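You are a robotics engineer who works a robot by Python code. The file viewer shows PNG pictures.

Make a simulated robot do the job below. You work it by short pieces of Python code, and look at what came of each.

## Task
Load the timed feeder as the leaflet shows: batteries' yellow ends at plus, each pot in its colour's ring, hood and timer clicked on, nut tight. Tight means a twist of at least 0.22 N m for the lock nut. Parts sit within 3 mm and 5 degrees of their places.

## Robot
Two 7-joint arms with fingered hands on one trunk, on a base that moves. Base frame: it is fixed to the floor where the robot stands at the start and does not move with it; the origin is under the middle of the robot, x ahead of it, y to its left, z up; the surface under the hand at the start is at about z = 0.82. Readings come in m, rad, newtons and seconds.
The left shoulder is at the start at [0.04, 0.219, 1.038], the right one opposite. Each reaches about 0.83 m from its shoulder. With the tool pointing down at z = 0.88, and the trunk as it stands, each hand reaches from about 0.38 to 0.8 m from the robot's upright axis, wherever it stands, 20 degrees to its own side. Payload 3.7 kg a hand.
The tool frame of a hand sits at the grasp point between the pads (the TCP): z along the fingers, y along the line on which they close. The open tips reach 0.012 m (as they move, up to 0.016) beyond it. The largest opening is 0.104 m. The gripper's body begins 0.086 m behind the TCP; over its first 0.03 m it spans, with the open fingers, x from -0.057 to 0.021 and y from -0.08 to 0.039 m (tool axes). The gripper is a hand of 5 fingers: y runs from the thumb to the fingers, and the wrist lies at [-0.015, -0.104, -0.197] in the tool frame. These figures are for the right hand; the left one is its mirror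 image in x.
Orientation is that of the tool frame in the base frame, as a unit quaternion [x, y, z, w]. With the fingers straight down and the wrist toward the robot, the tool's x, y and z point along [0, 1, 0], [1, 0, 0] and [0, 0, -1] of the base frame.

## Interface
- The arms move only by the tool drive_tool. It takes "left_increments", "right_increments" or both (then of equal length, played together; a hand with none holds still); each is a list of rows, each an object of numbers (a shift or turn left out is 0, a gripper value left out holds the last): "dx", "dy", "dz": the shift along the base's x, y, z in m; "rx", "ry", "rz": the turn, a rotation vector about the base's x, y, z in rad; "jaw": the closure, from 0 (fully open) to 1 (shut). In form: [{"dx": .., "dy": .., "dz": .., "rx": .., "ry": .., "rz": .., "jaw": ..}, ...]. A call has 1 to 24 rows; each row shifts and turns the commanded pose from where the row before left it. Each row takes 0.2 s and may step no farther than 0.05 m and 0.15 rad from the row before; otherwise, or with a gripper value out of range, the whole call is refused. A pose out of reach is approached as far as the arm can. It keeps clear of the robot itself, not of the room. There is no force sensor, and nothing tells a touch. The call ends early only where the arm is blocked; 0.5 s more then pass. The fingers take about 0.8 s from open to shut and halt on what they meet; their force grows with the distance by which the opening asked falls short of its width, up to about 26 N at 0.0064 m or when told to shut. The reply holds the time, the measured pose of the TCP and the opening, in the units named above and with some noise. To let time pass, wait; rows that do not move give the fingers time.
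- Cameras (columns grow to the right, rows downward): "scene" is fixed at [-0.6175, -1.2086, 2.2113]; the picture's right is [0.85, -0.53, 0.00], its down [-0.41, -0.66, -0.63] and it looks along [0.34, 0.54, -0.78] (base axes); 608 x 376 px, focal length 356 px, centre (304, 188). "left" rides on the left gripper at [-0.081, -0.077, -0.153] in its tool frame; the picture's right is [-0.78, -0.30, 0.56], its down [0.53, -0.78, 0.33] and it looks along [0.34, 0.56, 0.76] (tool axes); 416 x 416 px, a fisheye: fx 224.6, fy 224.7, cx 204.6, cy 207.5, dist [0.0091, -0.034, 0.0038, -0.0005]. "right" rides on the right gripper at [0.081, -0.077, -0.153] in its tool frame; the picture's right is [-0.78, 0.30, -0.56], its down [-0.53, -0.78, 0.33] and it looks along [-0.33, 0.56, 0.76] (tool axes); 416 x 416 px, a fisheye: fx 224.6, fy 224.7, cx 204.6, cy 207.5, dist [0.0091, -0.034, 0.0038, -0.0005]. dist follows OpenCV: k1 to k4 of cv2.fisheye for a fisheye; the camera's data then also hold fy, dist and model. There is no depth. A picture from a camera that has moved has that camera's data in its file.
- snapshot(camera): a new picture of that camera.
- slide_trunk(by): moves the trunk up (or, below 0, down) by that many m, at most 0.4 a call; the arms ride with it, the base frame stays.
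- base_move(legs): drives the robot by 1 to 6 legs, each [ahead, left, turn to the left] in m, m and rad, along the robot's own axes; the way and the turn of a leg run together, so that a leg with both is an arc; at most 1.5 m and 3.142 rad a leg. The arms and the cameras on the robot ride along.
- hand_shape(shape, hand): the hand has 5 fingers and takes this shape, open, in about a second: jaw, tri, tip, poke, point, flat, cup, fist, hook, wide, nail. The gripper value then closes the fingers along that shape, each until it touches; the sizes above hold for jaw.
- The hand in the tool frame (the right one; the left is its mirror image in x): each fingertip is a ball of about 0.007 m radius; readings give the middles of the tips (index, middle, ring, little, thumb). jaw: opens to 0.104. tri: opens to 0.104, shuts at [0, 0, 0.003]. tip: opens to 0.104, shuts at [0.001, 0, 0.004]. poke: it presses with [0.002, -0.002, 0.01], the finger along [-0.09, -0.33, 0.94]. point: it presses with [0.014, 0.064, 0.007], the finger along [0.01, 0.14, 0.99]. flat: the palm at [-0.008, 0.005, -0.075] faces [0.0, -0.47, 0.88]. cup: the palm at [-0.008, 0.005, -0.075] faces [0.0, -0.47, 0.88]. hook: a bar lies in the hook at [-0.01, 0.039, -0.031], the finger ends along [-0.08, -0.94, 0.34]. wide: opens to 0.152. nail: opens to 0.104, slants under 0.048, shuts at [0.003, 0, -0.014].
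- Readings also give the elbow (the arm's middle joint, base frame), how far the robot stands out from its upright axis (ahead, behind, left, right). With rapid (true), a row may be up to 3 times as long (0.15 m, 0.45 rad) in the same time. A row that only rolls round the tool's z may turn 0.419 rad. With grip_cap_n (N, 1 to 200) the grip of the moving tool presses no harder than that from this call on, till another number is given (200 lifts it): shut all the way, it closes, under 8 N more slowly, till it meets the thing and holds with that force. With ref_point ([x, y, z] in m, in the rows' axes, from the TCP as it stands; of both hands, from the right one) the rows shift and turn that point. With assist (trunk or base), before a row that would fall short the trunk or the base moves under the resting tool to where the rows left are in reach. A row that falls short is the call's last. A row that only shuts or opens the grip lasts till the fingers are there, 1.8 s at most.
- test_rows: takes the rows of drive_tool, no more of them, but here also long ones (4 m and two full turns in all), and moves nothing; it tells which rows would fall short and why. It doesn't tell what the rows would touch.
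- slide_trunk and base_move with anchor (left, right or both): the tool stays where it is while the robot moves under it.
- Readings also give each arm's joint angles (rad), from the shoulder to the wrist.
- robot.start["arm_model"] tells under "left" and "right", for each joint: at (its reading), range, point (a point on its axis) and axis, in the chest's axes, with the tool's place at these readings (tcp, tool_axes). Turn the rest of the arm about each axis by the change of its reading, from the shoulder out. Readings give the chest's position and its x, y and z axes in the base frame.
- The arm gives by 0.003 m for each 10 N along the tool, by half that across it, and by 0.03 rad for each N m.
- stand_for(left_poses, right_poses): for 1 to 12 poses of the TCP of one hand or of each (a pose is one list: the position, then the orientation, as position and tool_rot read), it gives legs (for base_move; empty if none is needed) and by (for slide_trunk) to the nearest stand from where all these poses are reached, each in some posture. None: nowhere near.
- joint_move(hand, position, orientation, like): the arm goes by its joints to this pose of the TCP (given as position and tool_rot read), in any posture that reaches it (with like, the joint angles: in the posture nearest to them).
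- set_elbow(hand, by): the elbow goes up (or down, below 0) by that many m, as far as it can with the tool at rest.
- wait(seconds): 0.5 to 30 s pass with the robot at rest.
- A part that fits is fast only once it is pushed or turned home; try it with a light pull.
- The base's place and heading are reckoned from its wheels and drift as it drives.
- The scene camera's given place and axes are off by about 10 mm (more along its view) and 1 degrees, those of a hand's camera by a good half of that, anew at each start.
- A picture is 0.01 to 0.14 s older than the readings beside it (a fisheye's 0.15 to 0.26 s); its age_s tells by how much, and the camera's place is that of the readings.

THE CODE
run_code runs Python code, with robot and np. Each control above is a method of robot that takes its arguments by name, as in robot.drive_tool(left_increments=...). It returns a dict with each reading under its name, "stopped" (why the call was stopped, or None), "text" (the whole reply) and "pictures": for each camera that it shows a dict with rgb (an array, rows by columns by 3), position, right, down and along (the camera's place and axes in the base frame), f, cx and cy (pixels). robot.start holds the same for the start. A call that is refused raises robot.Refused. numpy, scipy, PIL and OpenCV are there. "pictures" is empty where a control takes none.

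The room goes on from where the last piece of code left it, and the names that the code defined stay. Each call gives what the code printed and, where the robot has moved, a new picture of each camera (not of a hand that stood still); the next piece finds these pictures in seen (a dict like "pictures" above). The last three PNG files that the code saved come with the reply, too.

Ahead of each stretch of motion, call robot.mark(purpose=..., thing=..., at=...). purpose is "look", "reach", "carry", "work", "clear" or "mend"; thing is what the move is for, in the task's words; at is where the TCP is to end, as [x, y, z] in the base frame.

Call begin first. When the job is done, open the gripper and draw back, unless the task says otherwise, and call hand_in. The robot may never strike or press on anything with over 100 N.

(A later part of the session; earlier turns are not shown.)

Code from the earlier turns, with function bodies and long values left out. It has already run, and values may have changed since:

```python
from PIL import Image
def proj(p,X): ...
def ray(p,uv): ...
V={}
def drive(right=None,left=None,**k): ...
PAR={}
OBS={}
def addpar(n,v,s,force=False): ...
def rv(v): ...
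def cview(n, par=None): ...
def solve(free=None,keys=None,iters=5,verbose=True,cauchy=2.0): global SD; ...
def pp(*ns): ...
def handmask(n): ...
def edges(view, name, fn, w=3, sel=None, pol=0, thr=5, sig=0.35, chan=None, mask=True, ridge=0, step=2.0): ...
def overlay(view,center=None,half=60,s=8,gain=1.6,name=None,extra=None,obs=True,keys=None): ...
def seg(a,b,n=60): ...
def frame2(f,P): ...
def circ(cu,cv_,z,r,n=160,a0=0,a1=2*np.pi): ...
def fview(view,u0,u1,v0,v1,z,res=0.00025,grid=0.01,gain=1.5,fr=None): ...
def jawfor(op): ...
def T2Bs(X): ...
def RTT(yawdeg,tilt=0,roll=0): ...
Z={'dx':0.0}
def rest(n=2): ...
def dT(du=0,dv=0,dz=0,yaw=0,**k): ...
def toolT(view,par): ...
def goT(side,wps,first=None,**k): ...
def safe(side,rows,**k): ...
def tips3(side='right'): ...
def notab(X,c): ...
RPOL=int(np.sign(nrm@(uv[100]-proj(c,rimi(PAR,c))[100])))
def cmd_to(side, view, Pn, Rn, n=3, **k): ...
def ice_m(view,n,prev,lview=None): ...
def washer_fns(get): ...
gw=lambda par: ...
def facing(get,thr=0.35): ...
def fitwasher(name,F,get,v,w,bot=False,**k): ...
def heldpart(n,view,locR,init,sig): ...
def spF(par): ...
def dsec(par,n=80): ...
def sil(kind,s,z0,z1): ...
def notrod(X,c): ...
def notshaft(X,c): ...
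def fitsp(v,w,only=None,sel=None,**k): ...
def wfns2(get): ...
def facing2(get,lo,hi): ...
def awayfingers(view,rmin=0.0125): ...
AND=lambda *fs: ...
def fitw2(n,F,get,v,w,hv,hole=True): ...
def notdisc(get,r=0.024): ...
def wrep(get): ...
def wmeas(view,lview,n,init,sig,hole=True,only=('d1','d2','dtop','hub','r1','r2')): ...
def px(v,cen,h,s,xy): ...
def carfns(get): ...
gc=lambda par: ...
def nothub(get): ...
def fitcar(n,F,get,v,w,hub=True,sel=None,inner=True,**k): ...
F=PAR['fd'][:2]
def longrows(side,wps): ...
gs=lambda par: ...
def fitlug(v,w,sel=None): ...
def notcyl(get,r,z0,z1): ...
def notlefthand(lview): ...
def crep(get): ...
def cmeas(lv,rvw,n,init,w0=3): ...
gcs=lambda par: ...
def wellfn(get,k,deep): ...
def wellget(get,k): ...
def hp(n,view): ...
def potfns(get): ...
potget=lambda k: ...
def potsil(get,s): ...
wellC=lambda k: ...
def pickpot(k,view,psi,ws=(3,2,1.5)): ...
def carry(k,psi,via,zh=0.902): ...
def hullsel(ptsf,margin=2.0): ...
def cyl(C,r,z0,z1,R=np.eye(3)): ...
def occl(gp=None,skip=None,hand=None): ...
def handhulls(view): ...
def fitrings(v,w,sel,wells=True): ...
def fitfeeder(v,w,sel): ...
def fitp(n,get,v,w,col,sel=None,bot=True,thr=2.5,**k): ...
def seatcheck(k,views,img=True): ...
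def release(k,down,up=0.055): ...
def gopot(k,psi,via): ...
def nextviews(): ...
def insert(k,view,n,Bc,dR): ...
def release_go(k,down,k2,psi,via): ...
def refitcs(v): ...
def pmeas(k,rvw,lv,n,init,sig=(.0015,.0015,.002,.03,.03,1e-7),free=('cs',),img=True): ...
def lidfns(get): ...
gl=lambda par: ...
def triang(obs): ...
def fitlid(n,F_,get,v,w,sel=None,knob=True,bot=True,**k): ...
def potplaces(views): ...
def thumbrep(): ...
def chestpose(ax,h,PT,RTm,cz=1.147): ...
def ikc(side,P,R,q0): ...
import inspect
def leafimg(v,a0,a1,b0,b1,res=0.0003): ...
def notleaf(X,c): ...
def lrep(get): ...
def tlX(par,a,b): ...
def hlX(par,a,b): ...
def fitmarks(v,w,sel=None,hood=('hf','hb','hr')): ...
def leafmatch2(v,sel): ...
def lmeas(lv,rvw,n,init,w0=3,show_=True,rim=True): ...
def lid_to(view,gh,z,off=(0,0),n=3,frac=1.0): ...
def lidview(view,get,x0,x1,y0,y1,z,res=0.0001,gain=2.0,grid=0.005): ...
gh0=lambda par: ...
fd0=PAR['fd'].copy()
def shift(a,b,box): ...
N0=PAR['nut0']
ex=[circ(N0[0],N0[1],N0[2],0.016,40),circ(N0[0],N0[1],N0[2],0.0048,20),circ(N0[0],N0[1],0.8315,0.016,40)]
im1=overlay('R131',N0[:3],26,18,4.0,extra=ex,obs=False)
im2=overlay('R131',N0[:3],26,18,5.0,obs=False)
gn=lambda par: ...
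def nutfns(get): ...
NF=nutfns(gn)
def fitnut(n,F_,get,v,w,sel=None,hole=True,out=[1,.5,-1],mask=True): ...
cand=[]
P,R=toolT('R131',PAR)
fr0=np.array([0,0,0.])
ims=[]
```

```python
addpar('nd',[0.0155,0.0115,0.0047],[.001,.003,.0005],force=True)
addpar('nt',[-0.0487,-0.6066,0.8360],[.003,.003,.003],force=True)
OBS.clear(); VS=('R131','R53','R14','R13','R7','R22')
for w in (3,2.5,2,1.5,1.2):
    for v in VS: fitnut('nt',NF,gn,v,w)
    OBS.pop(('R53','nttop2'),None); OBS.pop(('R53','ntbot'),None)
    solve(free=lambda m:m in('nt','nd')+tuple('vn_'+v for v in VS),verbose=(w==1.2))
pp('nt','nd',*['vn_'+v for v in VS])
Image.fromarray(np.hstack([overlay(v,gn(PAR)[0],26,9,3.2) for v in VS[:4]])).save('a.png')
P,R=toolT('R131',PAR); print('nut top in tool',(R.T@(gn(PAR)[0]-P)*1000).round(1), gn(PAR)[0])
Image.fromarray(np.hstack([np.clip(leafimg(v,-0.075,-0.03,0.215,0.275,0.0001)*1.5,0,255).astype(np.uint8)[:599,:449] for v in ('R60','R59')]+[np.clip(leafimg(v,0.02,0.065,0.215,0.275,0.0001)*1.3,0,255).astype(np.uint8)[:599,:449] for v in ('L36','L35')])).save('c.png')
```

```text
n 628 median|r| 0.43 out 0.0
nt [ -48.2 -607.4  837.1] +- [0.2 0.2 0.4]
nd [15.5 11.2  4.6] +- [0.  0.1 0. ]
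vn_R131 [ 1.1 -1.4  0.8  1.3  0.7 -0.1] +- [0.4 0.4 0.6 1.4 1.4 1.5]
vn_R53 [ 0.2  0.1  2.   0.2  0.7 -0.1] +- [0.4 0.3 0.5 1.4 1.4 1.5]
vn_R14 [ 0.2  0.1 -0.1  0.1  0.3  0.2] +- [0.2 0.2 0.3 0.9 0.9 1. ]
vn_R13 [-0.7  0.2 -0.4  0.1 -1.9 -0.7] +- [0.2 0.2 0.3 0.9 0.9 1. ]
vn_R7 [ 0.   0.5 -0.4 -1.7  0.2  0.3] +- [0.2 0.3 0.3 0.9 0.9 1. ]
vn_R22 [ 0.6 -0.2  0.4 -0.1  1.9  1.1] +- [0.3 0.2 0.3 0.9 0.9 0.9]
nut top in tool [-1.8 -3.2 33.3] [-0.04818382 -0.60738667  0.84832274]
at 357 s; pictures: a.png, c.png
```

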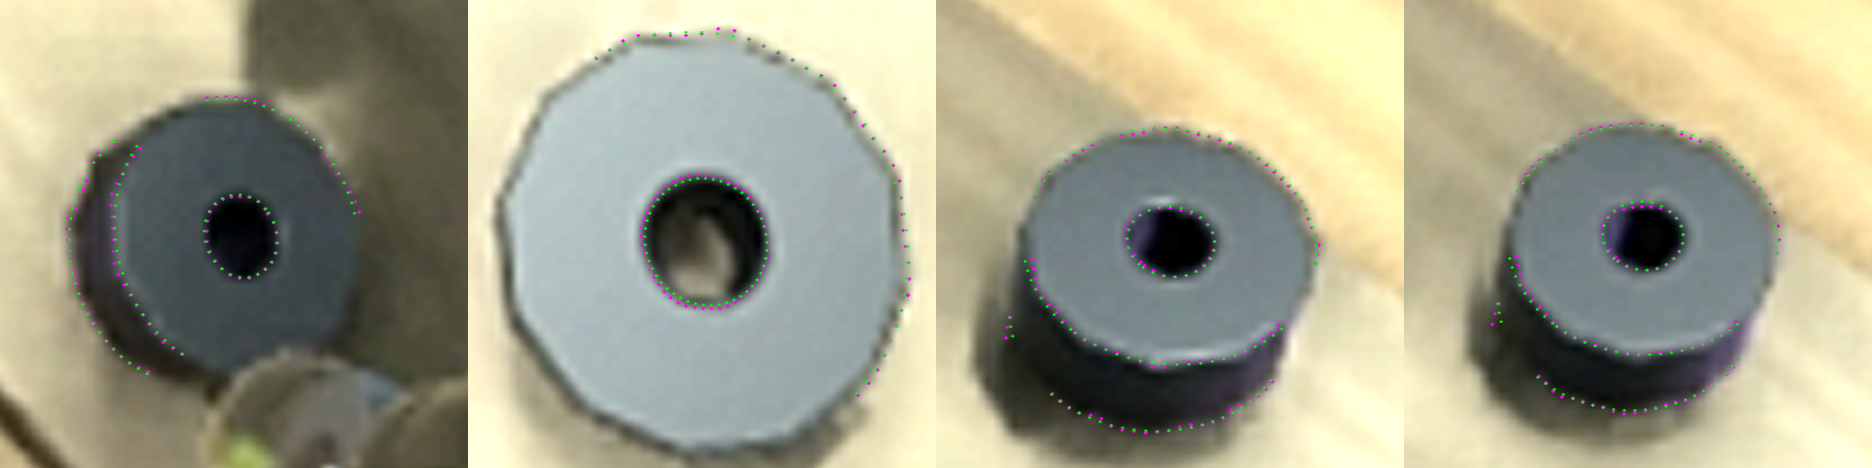

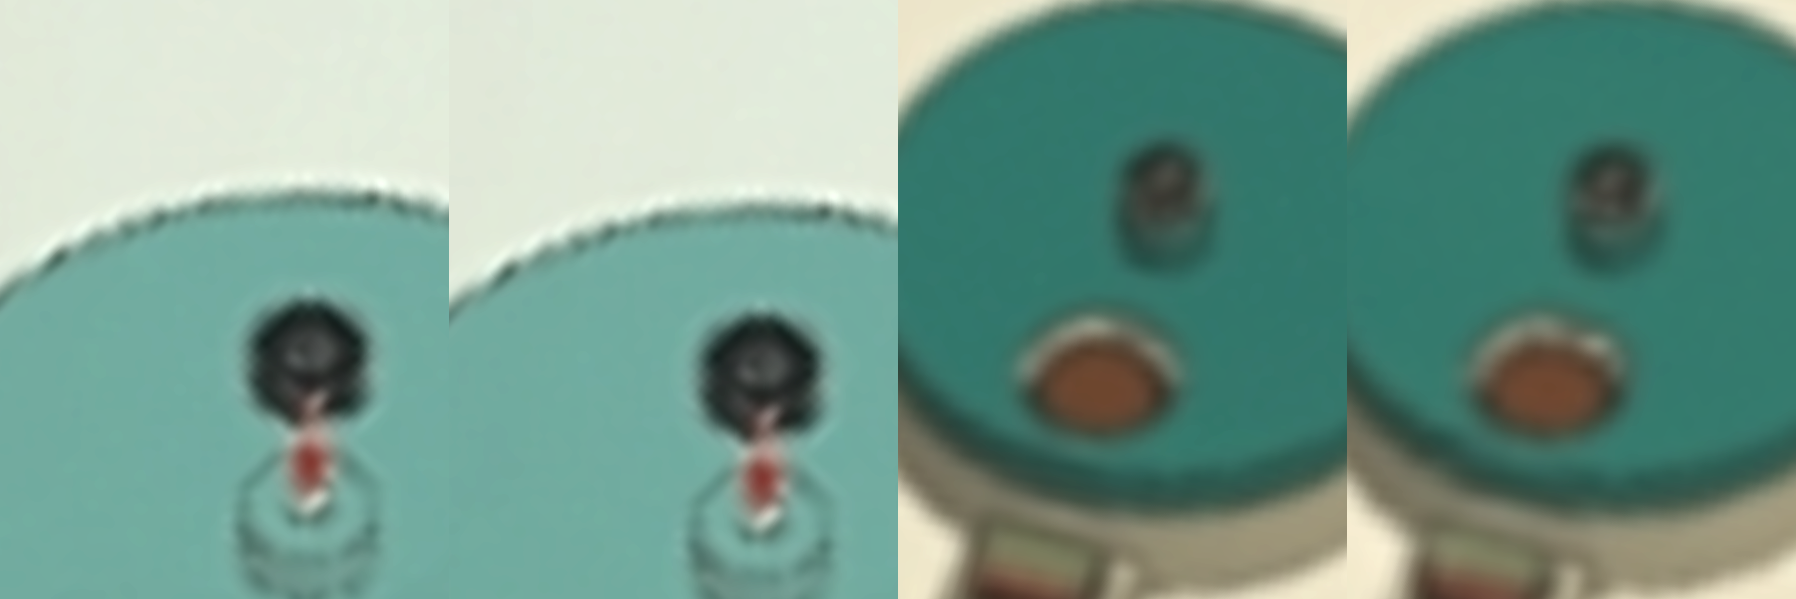

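```python
def phase12(v,get,name):
    o=OBS[(v,name)]; c=cview(v); C,R=get(PAR); out=[]
    for uv in o['uv']:
        d=ray(c,uv); d=d if d.ndim==1 else d[0]
        t=((C-c['position'])@R[:,2])/(d@R[:,2]); X=R.T@(c['position']+t*d-C); out.append((np.arctan2(X[1],X[0]),np.hypot(*X[:2])))
    a,r=np.array(out).T; A=np.c_[np.cos(12*a),np.sin(12*a),np.ones(len(a)),np.cos(a),np.sin(a)]; k=np.linalg.lstsq(A,r,rcond=None)[0]
    return np.degrees(np.arctan2(k[1],k[0]))/12%30,np.hypot(*k[:2])*1000
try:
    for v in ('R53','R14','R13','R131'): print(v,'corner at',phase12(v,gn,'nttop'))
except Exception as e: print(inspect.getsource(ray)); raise
```

```text
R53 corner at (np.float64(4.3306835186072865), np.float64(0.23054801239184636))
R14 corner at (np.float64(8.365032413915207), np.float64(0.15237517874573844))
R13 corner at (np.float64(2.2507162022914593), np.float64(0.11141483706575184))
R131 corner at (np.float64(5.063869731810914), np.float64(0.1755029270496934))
at 357 s; pictures: none, as the robot has not moved
```

```python
Cn=gn(PAR)[0]
rows=cmd_to('right','R131',Cn+[0,0,-0.0015],RTT(19.5),n=3); print(rows[0])
safe('right',rows+rest(3))
rv_,lv_,_=nextviews(); print(rv_); cview(rv_)
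for w in (4,3,2,1.5,1.2):
    fitnut('nt',NF,gn,rv_,w); solve(free=lambda m:m in('vn_'+rv_,),verbose=(w==1.2))
pp('vn_'+rv_)
P,R=toolT(rv_,PAR); print('nut top in tool',(R.T@(gn(PAR)[0]-P)*1000).round(1),R[:,2],tips3())
overlay(rv_,gn(PAR)[0],55,9,3.2,name='a.png');
```

```text
{'dx': -0.0008511189010120438, 'dy': -0.0004455122316197285, 'dz': -0.01133695802460388, 'rx': 0.00042832896880057395, 'ry': 0.0016534340239345773, 'rz': -0.006421842383885997}
right T [ -49.7 -608.2  845.3] yaw 19.02 z-axis [-0.0072  0.0022] open 0.0477 q [0.899, 1.503, -1.199, 1.131, 2.215, -0.855, -1.0] elbow [-0.398 -0.529  1.126] chest 1.146 t 358.4
R132
n 104 median|r| 0.45 out 0.0
vn_R132 [ 1.5 -2.1  0.4  1.8  0.8 -0.1] +- [0.3 0.3 0.5 1.4 1.4 1.5]
nut top in tool [ 0.5 -1.  -1.7] [-0.0052161   0.00265506 -1.00003105] [[8.6, 30.3, 3.8], [-9.5, 31.6, 4.1], [0.6, -32.6, 3.2]]
at 358 s; pictures: scene, right, a.png
```

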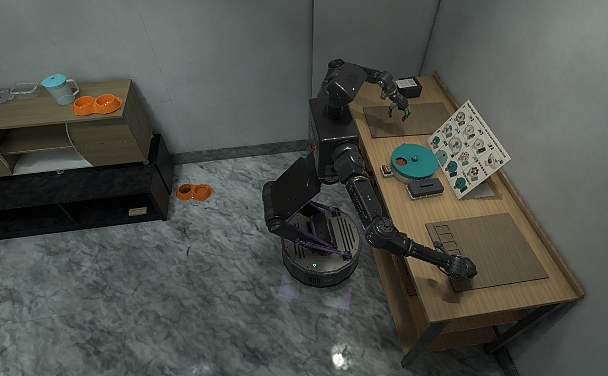

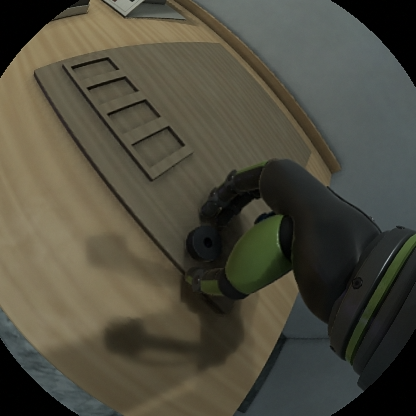

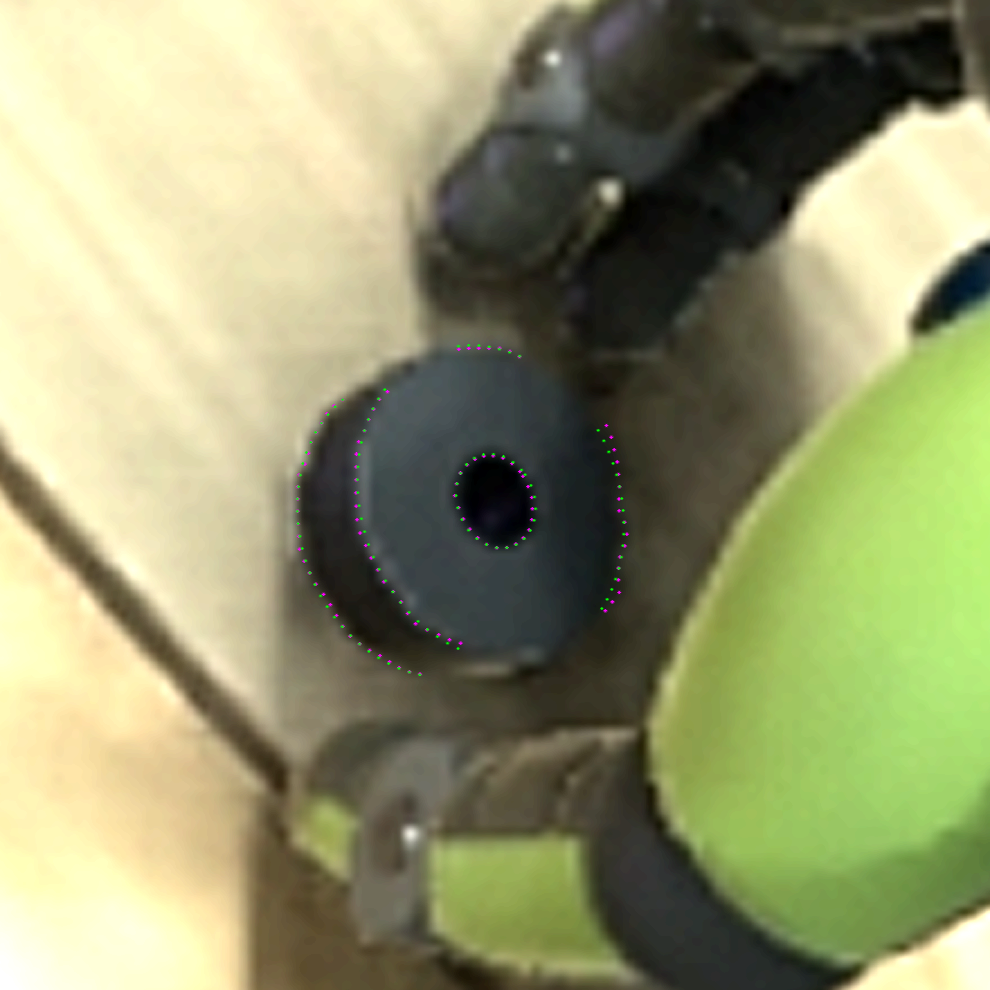

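```python
drive(right=[dT(0,0,-0.0005,jaw=jawfor(0.034)),dict(Z,jaw=jawfor(0.019))]+rest(3),grip_cap_n=11); print(tips3())
robot.mark(purpose='carry',thing='lock nut',at=[float(x) for x in T2Bs([F[0],F[1],0.935])])
drive(right=[dT(0,0,0.005),dT(0,0,0.010),dT(0,0.003,0.015),dT(0,0.003,0.008)]+rest(2)); print(tips3())
rv_,lv_,_=nextviews(); print(rv_); cview(rv_)
nlocR=np.array([[0,1,0],[1,0,0],[0,0,-1.]])
OBS.clear(); gh=heldpart('hn0',rv_,nlocR,[0,0,-0.002,0,0,0],[.002,.002,.002,.06,.06,1e-7]); HN=nutfns(gh)
def notfing(view,margin=3):
    def sel(X,c):
        P,R=toolT(view,PAR); t=V[view]['tips'][[0,1,4]]; Xl=(X-P)@R
        return np.min([np.hypot(*(Xl[:,:2]-q[:2]).T) for q in t],0)>0.0085
    return sel
for w in (4,3,2,1.5,1.2):
    fitnut('hn0',HN,gh,rv_,w,sel=notfing(rv_),mask=False); solve(free=lambda m:m=='hn0',verbose=(w==1.2))
pp('hn0')
Image.fromarray(np.hstack([overlay(rv_,gh(PAR)[0],55,9,3.0),overlay(rv_,gh(PAR)[0],55,9,3.0,obs=False)])).save('a.png')
```

```text
right T [ -51.3 -607.2  845.9] yaw 18.98 z-axis [-0.0071  0.0009] open 0.0254 q [0.897, 1.503, -1.199, 1.133, 2.217, -0.853, -1.0] elbow [-0.398 -0.529  1.126] chest 1.146 t 361.0
[[8.5, 19.5, 3.5], [-9.1, 18.8, 4.2], [-0.4, -21.3, 3.4]]
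right T [ -50.8 -600.9  882.8] yaw 19.00 z-axis [-0.0056  0.0015] open 0.0247 q [0.946, 1.552, -1.152, 1.213, 2.129, -0.913, -0.892] elbow [-0.409 -0.527  1.14 ] chest 1.146 t 362.4
[[8.1, 19.5, 3.5], [-9.1, 18.8, 4.2], [-0.4, -21.3, 3.4]]
R133
n 75 median|r| 0.46 out 0.0
hn0 [  0.2   0.1  -1.3  -0.3 -17.8   0. ] +- [ 0.3  0.3  0.6 16.1 13.6  0. ]
at 362 s; pictures: scene, right, a.png
```

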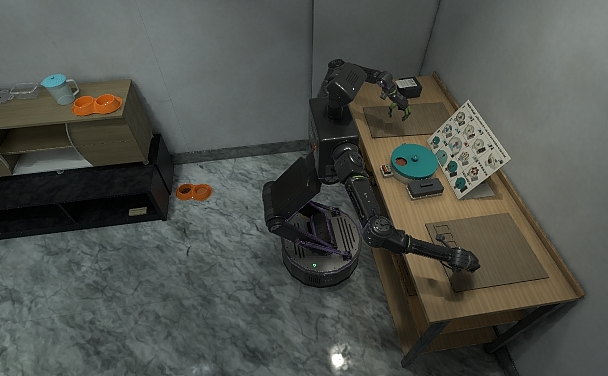

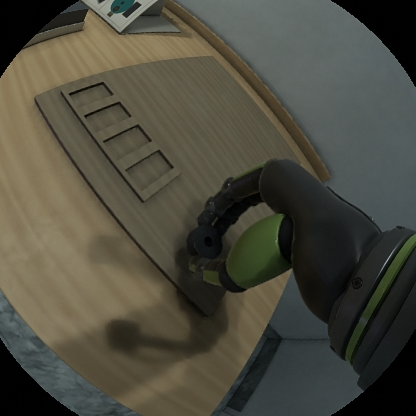

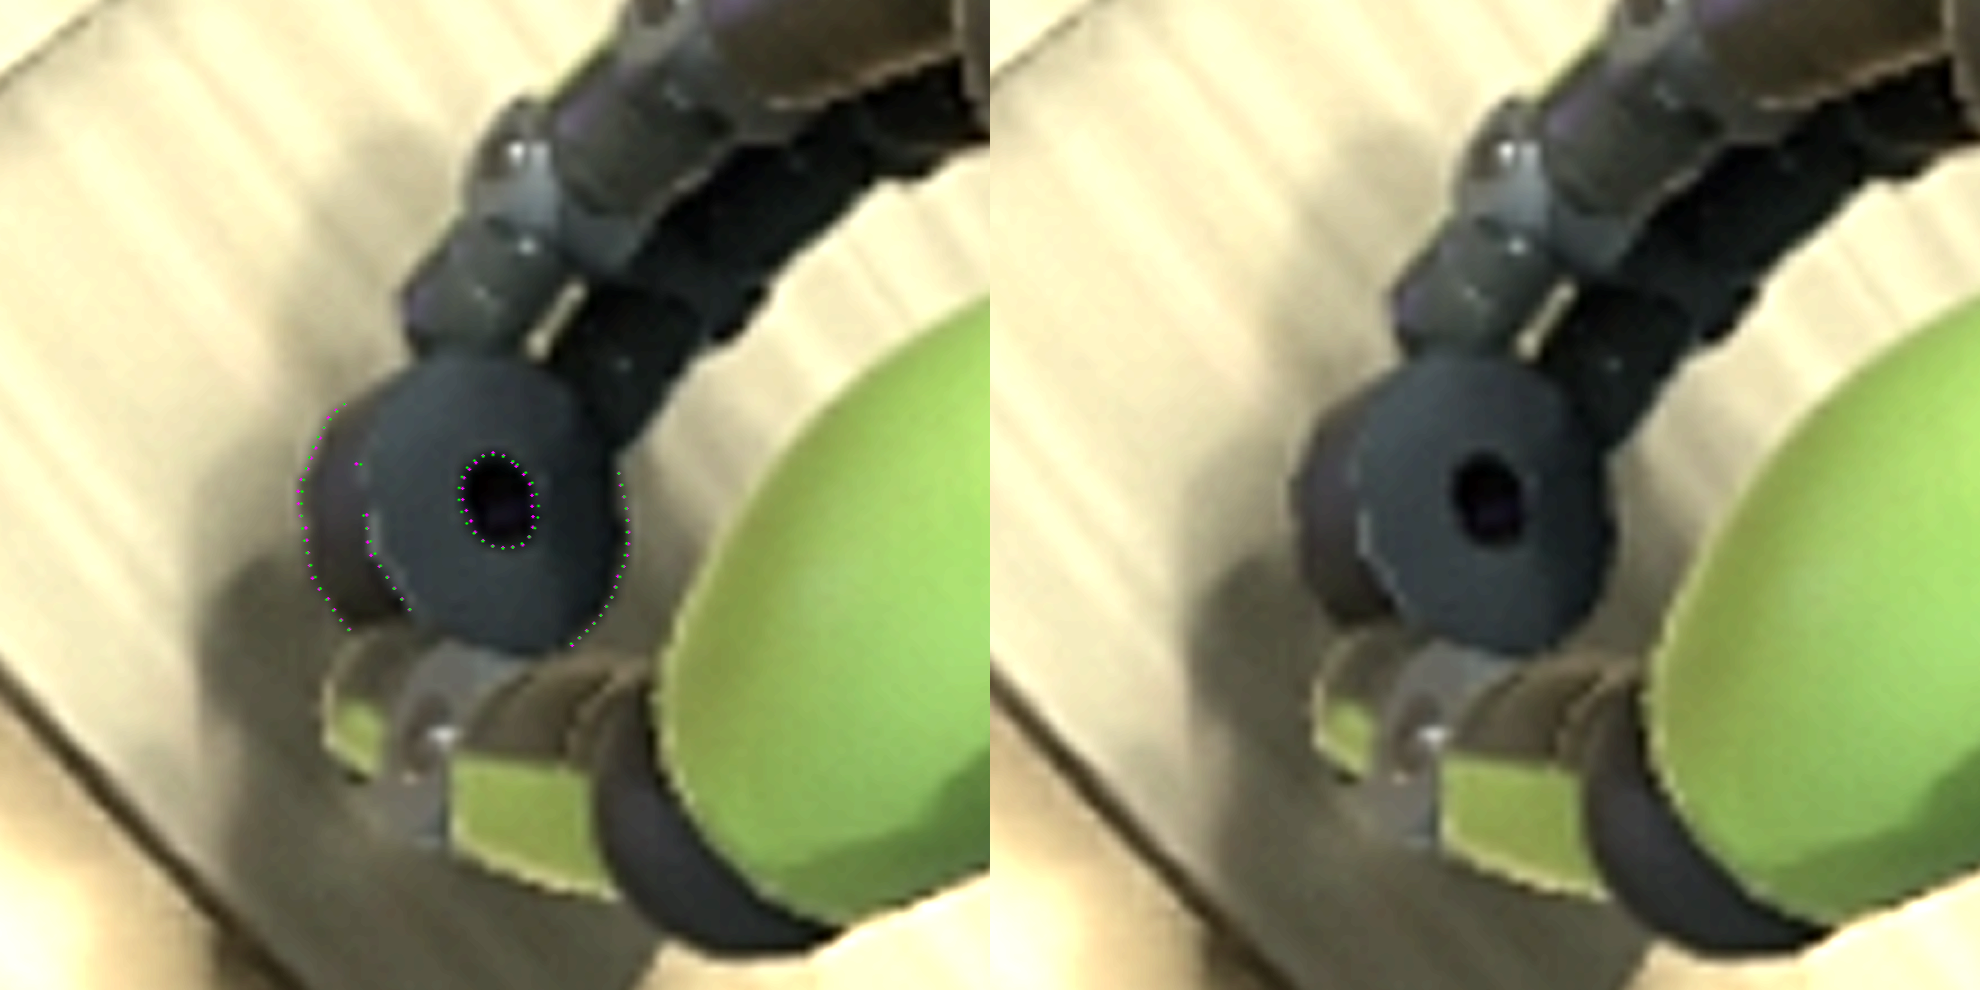

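```python
for hi in (135,150,170):
    wps=[(-0.04,-0.5,0.94,35),(-0.025,-0.25,0.975,(20+hi)/2+10),(F[0],F[1]-0.03,0.97,hi),(F[0],F[1],0.95,hi)]+[(F[0],F[1],0.93,a) for a in range(hi-20,-111,-20)]
    t=robot.test_rows(right_increments=longrows('right',wps)); print(hi,[w[3] for w in wps],t['text'].split('right fingertips')[0][:300].strip())
# the seated lid and the spindle tip in the left picture
gs=lambda par:(par['ls'][:3].copy(),rv(par['ls'][3:])@rv([0,0,fd0[2]+np.pi])); SL=lidfns(gs)
addpar('ls',np.r_[F,0.894,0,0,0],[.001,.001,.0006,.002,.002,.006],force=True)
OBS.clear(); v=lv_; cview(v)
for w in (3,2,1.5,1.2):
    fitlid('ls',SL,gs,v,w); OBS.pop((v,'lshole'),None); leafmatch2(v,notcyl(gs,0.117,0,-0.06)); fitmarks(v,max(w,1.5),sel=notcyl(gs,0.117,0,-0.0225),hood=('hr',))
    solve(free=lambda m:m in('ls','vn_'+v),verbose=(w==1.2))
pp('ls','vn_'+v)
rod=[frame2(PAR['fd'],circ(0,0,z,0.004,24)) for z in (0.9253,0.9118)]
Image.fromarray(np.hstack([overlay(v,(320,120),95,5,1.3),overlay(v,np.r_[F,0.915],19,25,1.6,extra=rod)])).save('a.png')
```

```text
135 [35, 87.5, 135, 135, 115, 95, 75, 55, 35, 15, -5, -25, -45, -65, -85, -105] every row is in reach
150 [35, 95.0, 150, 150, 130, 110, 90, 70, 50, 30, 10, -10, -30, -50, -70, -90, -110] every row is in reach
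170 [35, 105.0, 170, 170, 150, 130, 110, 90, 70, 50, 30, 10, -10, -30, -50, -70, -90, -110] every row is in reach
n 291 median|r| 0.46 out 0.0
ls [-18.6  -7.2 894.6  -1.9  -1.  -15.5] +- [0.2 0.2 0.2 1.4 1.4 2.8]
vn_L82 [-0.7 -0.8  0.4 -1.2 -2.6 -2.6] +- [0.4 0.3 0.2 0.7 0.8 0.7]
at 362 s; pictures: scene, a.png
```

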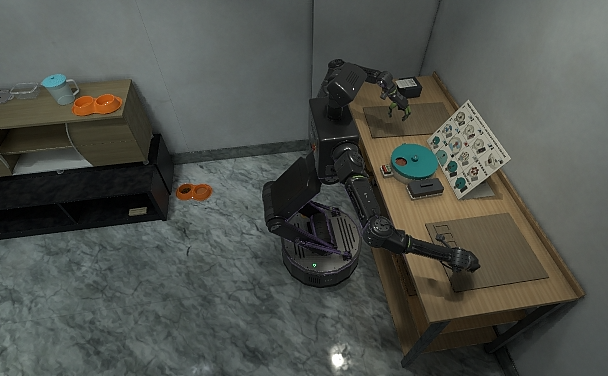

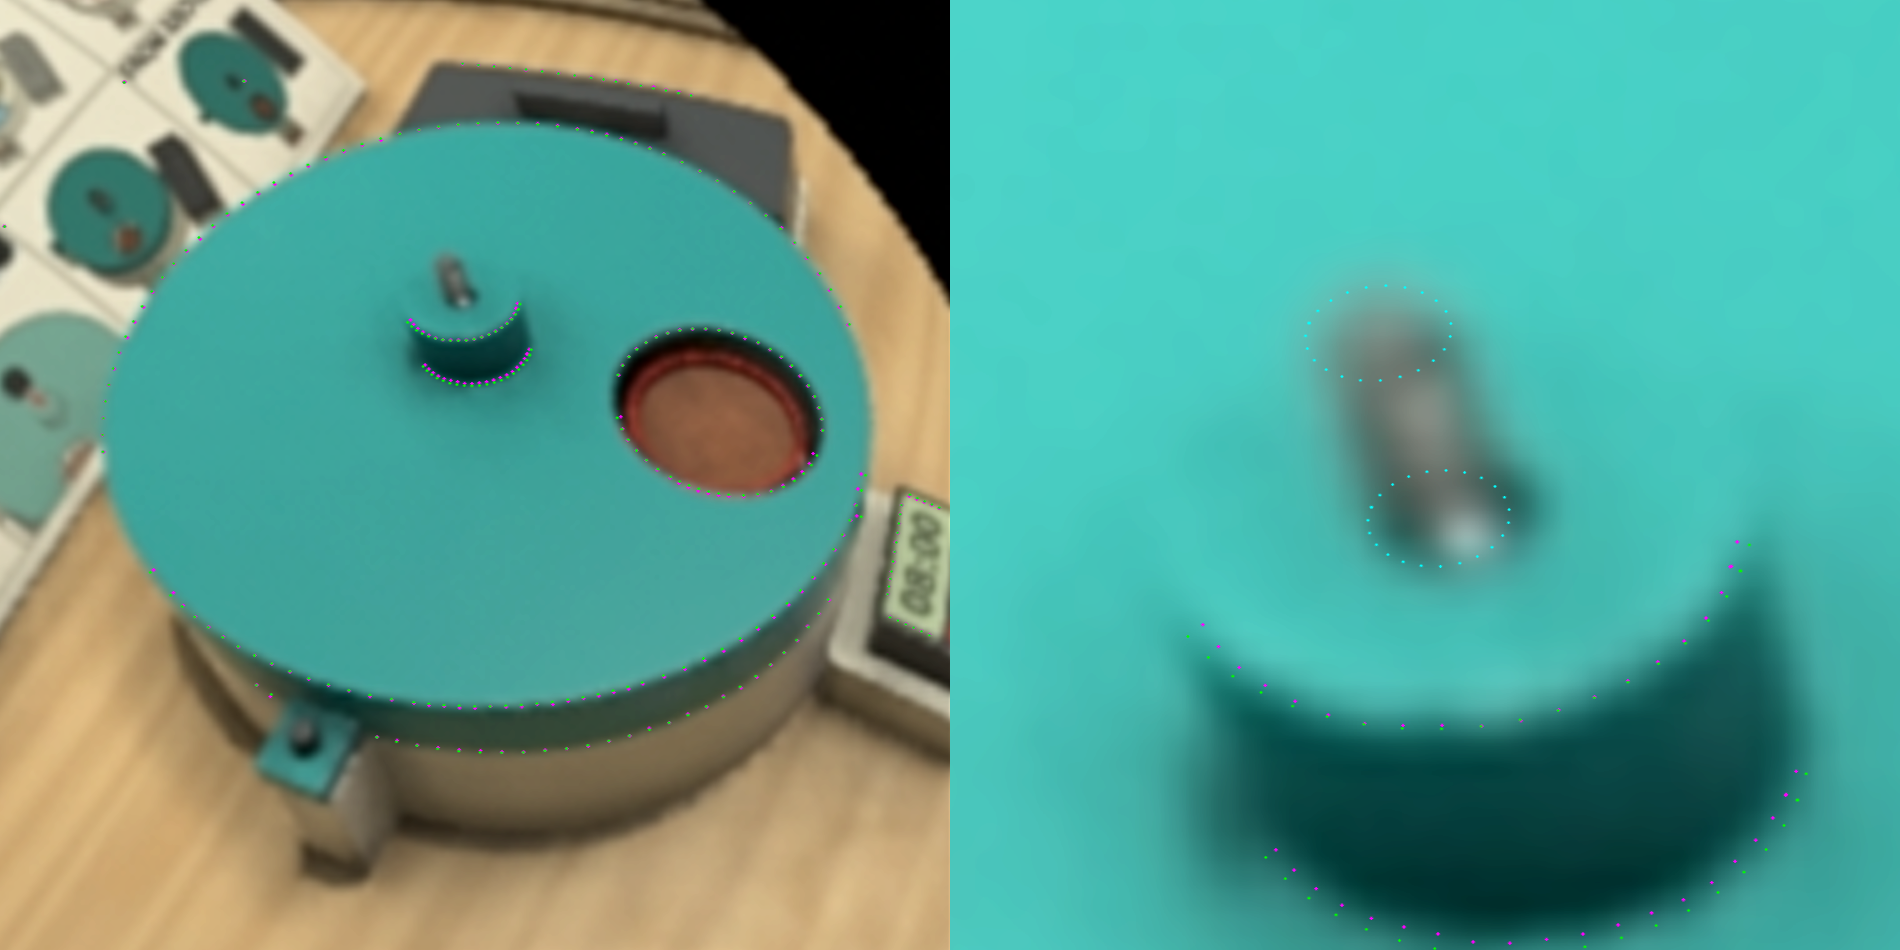

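```python
rows=goT('right',[(-0.042,-0.50,0.935,45),(-0.026,-0.25,0.975,110),(F[0],F[1]-0.035,0.968,162),(F[0],F[1],0.952,170)],vmax=0.045,wmax=0.14)
print(len(rows))
if len(rows)>21: safe('right',rows); drive(right=rest(3))
else: safe('right',rows+rest(3))
print(tips3())
rv_,lv_,_=nextviews(); print(rv_,lv_); cview(rv_); cview(lv_)
Image.fromarray(np.hstack([overlay(lv_,np.r_[F,0.93],45,10,1.6,obs=False),overlay(rv_,np.r_[F,0.93],45,10,2.0,obs=False)])).save('b.png')
```

```text
21
right T [-16.4  -4.9 953. ] yaw 169.86 z-axis [0.0037 0.001 ] open 0.0231 q [1.559, 0.099, -1.527, 0.984, 2.122, -1.887, -1.977] elbow [-0.116 -0.227  1.144] chest 1.147 t 368.0
[[9.0, 19.0, 3.9], [-9.1, 18.8, 4.2], [-0.4, -21.3, 3.4]]
R134 L83
at 368 s; pictures: scene, right, b.png
```

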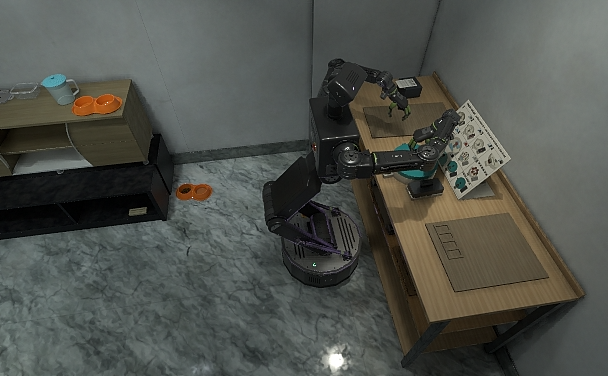

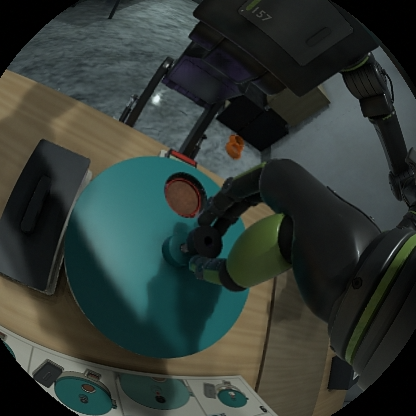

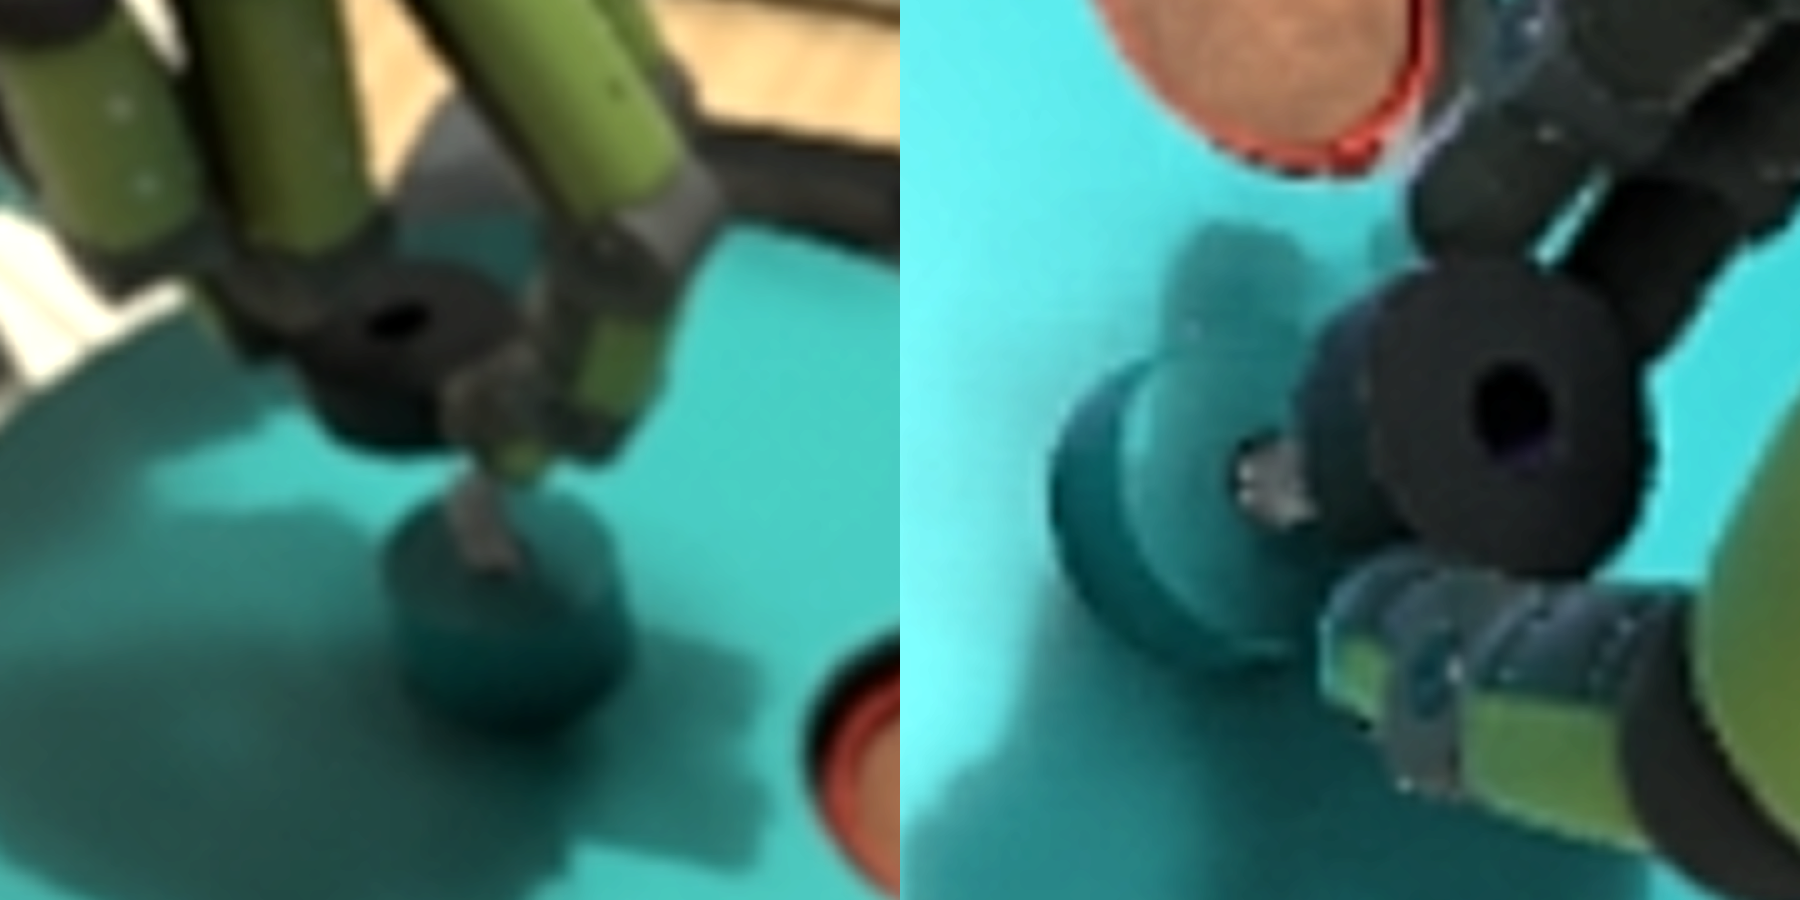

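```python
def nothand(view,margin=2.0): return hullsel(lambda:handhulls(view),margin)
def rodfn(s,z0=0.9145,z1=0.9245):
    def f(par,c):
        Fm=spF(par); d=Fm[:2]-c['position'][:2]; d/=np.linalg.norm(d); p=Fm[:2]+s*0.0039*np.array([-d[1],d[0]])
        return seg(np.r_[p,z0],np.r_[p,z1],30)
    return f
def nrep(get):
    C,R=get(PAR); Bc=C-R[:,2]*0.0165; ax=np.cross(R[:,2],[0,0,1.]); S=spF(PAR)
    print('nut top %s  foot off spindle (T axes) %s  lean needed %s'%((np.r_[C[:2]-S[:2],C[2]]*1000).round(1),(np.r_[Bc[:2]-S[:2],Bc[2]]*1000).round(1),np.degrees(ax[:2]).round(2))); return C,Bc,ax
def nmeas(rvw,lv,n,init,sig=(.001,.001,.001,.02,.02,1e-7),lhole=True,knob=True,lidfree=True,rod=True,rhole=True):
    OBS.clear(); gh=heldpart(n,rvw,nlocR,init,sig); HN=nutfns(gh); nh=nothand(rvw); nn=notcyl(gh,0.017,0,-0.012); nf=notfing(rvw)
    ncl=notcyl(gs,0.117,0,-0.06); cview(lv)
    for w in (3,2,1.5,1.2):
        fitlid('ls',SL,gs,rvw,w,bot=False,sel=nn,knob=knob); fitlid('ls',SL,gs,lv,w,sel=AND(nh,nn),knob=knob)
        for v in (lv,rvw): OBS.pop((v,'lshole'),None)
        leafmatch2(lv,AND(ncl,nh))
        fitmarks(lv,max(w,1.5),sel=AND(nh,notcyl(gs,0.117,0,-0.0225)),hood=())
        edges(rvw,n+'top',HN['top'],w=w,thr=5,step=1,chan=[-.5,1,.5],pol=RPOL,sel=AND(facing2(gh,-2,-0.1),nf),mask=False)
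        edges(rvw,n+'bot',HN['bot'],w=w,thr=4,step=1,chan=[-.5,1,.5],pol=RPOL,sel=AND(facing2(gh,0.3,2),nf),mask=False)
        if rhole: edges(rvw,n+'hole',HN['hole'],w=w,thr=4,step=0.7,chan=[0,.5,.5],pol=RPOL,mask=False)
        if w<3:
            if lhole: edges(lv,n+'hole',HN['hole'],w=w,thr=2,step=0.5,chan=[.3,.4,.3],pol=RPOL,mask=False)
            edges(lv,n+'bot',HN['bot'],w=w,thr=4,step=1,chan=[-.5,1,.5],pol=RPOL,sel=AND(facing2(gh,0.3,2),lambda X,c:hullsel(lambda:[toolT(rvw,PAR)[0]+(t+np.array([[x,y,z] for x in(-.007,.007) for y in(-.007,.007) for z in(-.02,.007)]))@toolT(rvw,PAR)[1].T for t in V[rvw]['tips'][[0,1,4]] if ((toolT(rvw,PAR)[1]@t)[:2]@(c['position']-toolT(rvw,PAR)[0])[:2])>0],0.5)(X,c)),mask=False)
        solve(free=lambda m:m in(n,'vn_'+lv,'vn_'+rvw)+(('ls',) if lidfree else ()),verbose=(w==1.2))
    pp(n,'ls','vn_'+lv,'vn_'+rvw); out=nrep(gh)
    S=spF(PAR); ex=[circ(S[0],S[1],z,0.0039,20) for z in (0.9253,0.9118)]
    Image.fromarray(np.hstack([overlay(lv,np.r_[F,0.925],32,14,1.8,extra=ex),overlay(rvw,np.r_[F,0.925],45,10,2.0,extra=ex)[:896,:896]])).save('a.png')
    return (gh,)+out
gh,C,Bc,ax=nmeas(rv_,lv_,'hn1',np.r_[PAR['hn0'][:3],0,0,0])
```

```text
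n 453 median|r| 0.58 out 0.011
hn1 [ 0.6 -0.  -1.9 -5.4  3.3  0. ] +- [ 0.1  0.1  0.2 15.4 11.7  0. ]
ls [-1.830e+01 -7.100e+00  8.943e+02 -3.400e+00 -5.000e-01 -4.100e+00] +- [0.2 0.2 0.3 1.4 1.2 2.1]
vn_L83 [-0.5  0.  -0.2 -1.8  0.7 -2.7] +- [0.4 0.3 0.3 0.9 0.9 0.8]
vn_R134 [-1.3 -0.3  0.6 -1.4  0.6  0.3] +- [0.4 0.3 0.2 1.2 1.2 1.3]
nut top [1.400e+00 6.000e-01 9.539e+02]  foot off spindle (T axes) [1.400e+00 6.000e-01 9.374e+02]  lean needed [ 0.04 -0.08]
at 368 s; pictures: a.png
```

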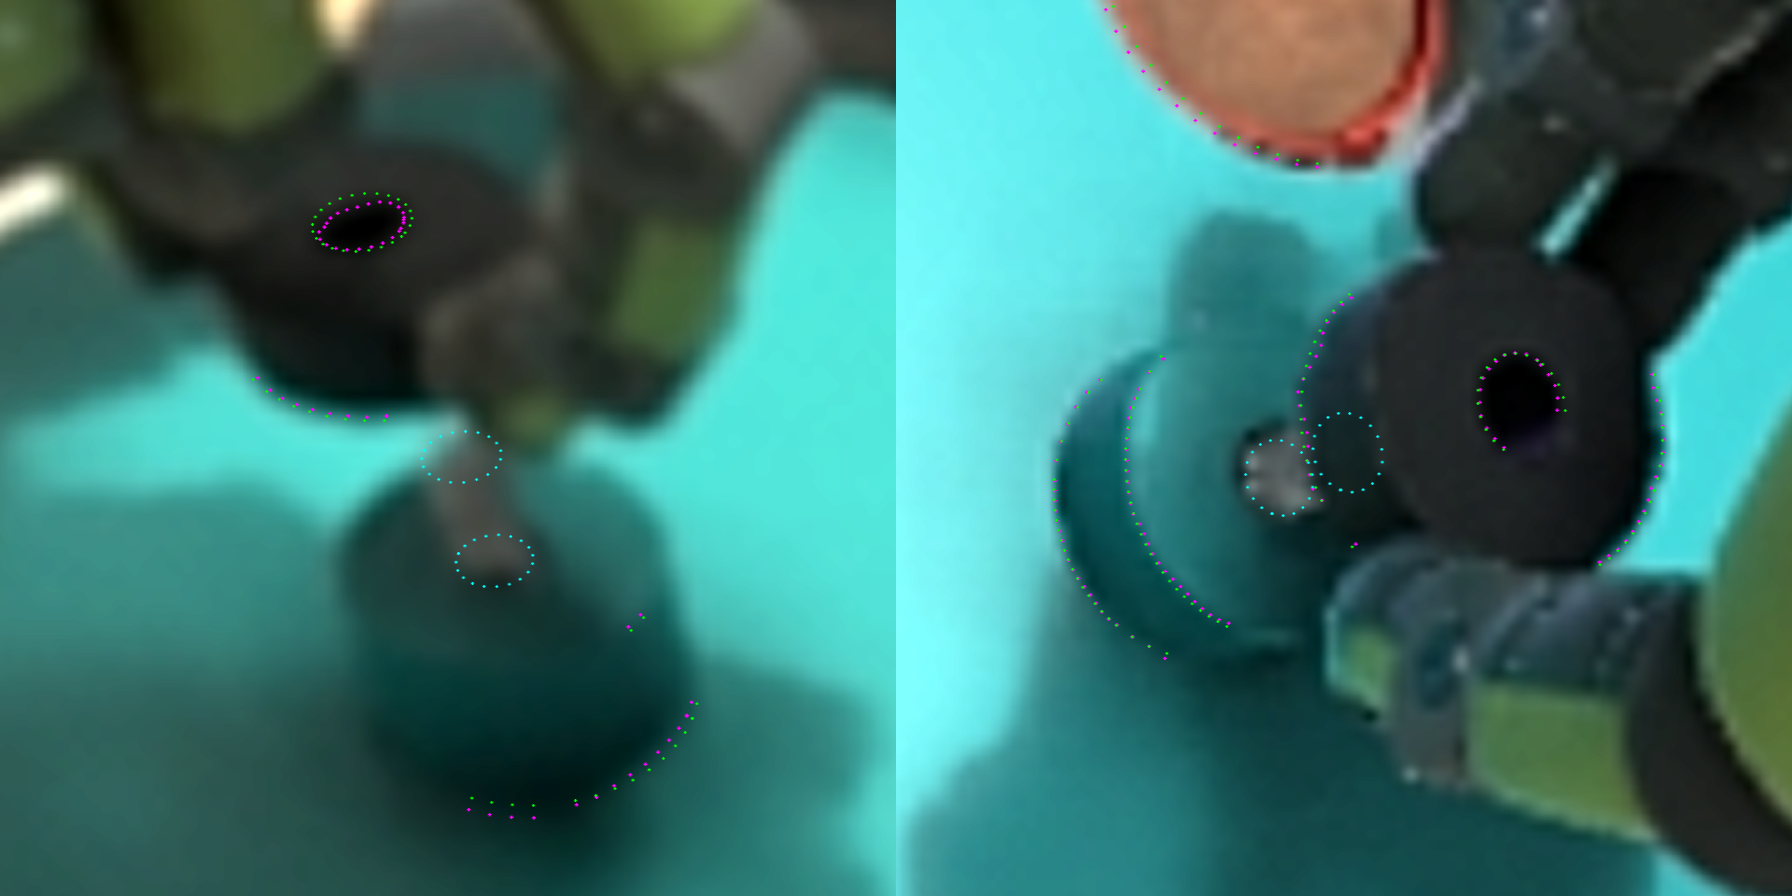

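```python
S=spF(PAR); d=np.r_[S[:2]-Bc[:2],0.9272-Bc[2]]
drive(right=[dT(d[0],d[1],d[2]*0.4),dT(0,0,d[2]*0.4),dT(0,0,d[2]*0.2)]+rest(3))
rv_,lv_,_=nextviews(); print(rv_,lv_)
addpar('ls',PAR['ls'].copy(),[.0003,.0003,.0003,.002,.002,.004],force=True)
gh,C,Bc,ax=nmeas(rv_,lv_,'hn2',PAR['hn1'].copy())
```

```text
right T [-18.6  -6.3 941.3] yaw 169.89 z-axis [-0.001   0.0034] open 0.0231 q [1.538, 0.105, -1.529, 0.993, 2.108, -1.876, -1.981] elbow [-0.113 -0.229  1.138] chest 1.147 t 369.3
R135 L84
n 439 median|r| 0.64 out 0.0
hn2 [ 0.9 -0.5 -2.7 -7.6  8.5  0. ] +- [ 0.1  0.1  0.2 15.1 11.7  0. ]
ls [-1.830e+01 -7.100e+00  8.942e+02 -6.000e+00 -5.000e-01 -3.700e+00] +- [0.2 0.2 0.2 1.4 1.3 1.9]
vn_L84 [-0.6  0.1 -0.3 -1.1  0.9 -2.7] +- [0.4 0.3 0.3 1.  0.9 0.8]
vn_R135 [-1.4 -0.3  0.6 -1.2  0.6  0.6] +- [0.3 0.3 0.2 1.2 1.2 1.3]
nut top [-4.000e-01 -1.400e+00  9.428e+02]  foot off spindle (T axes) [-6.000e-01 -1.400e+00  9.263e+02]  lean needed [ 0.18 -0.55]
at 369 s; pictures: scene, right, a.png
```

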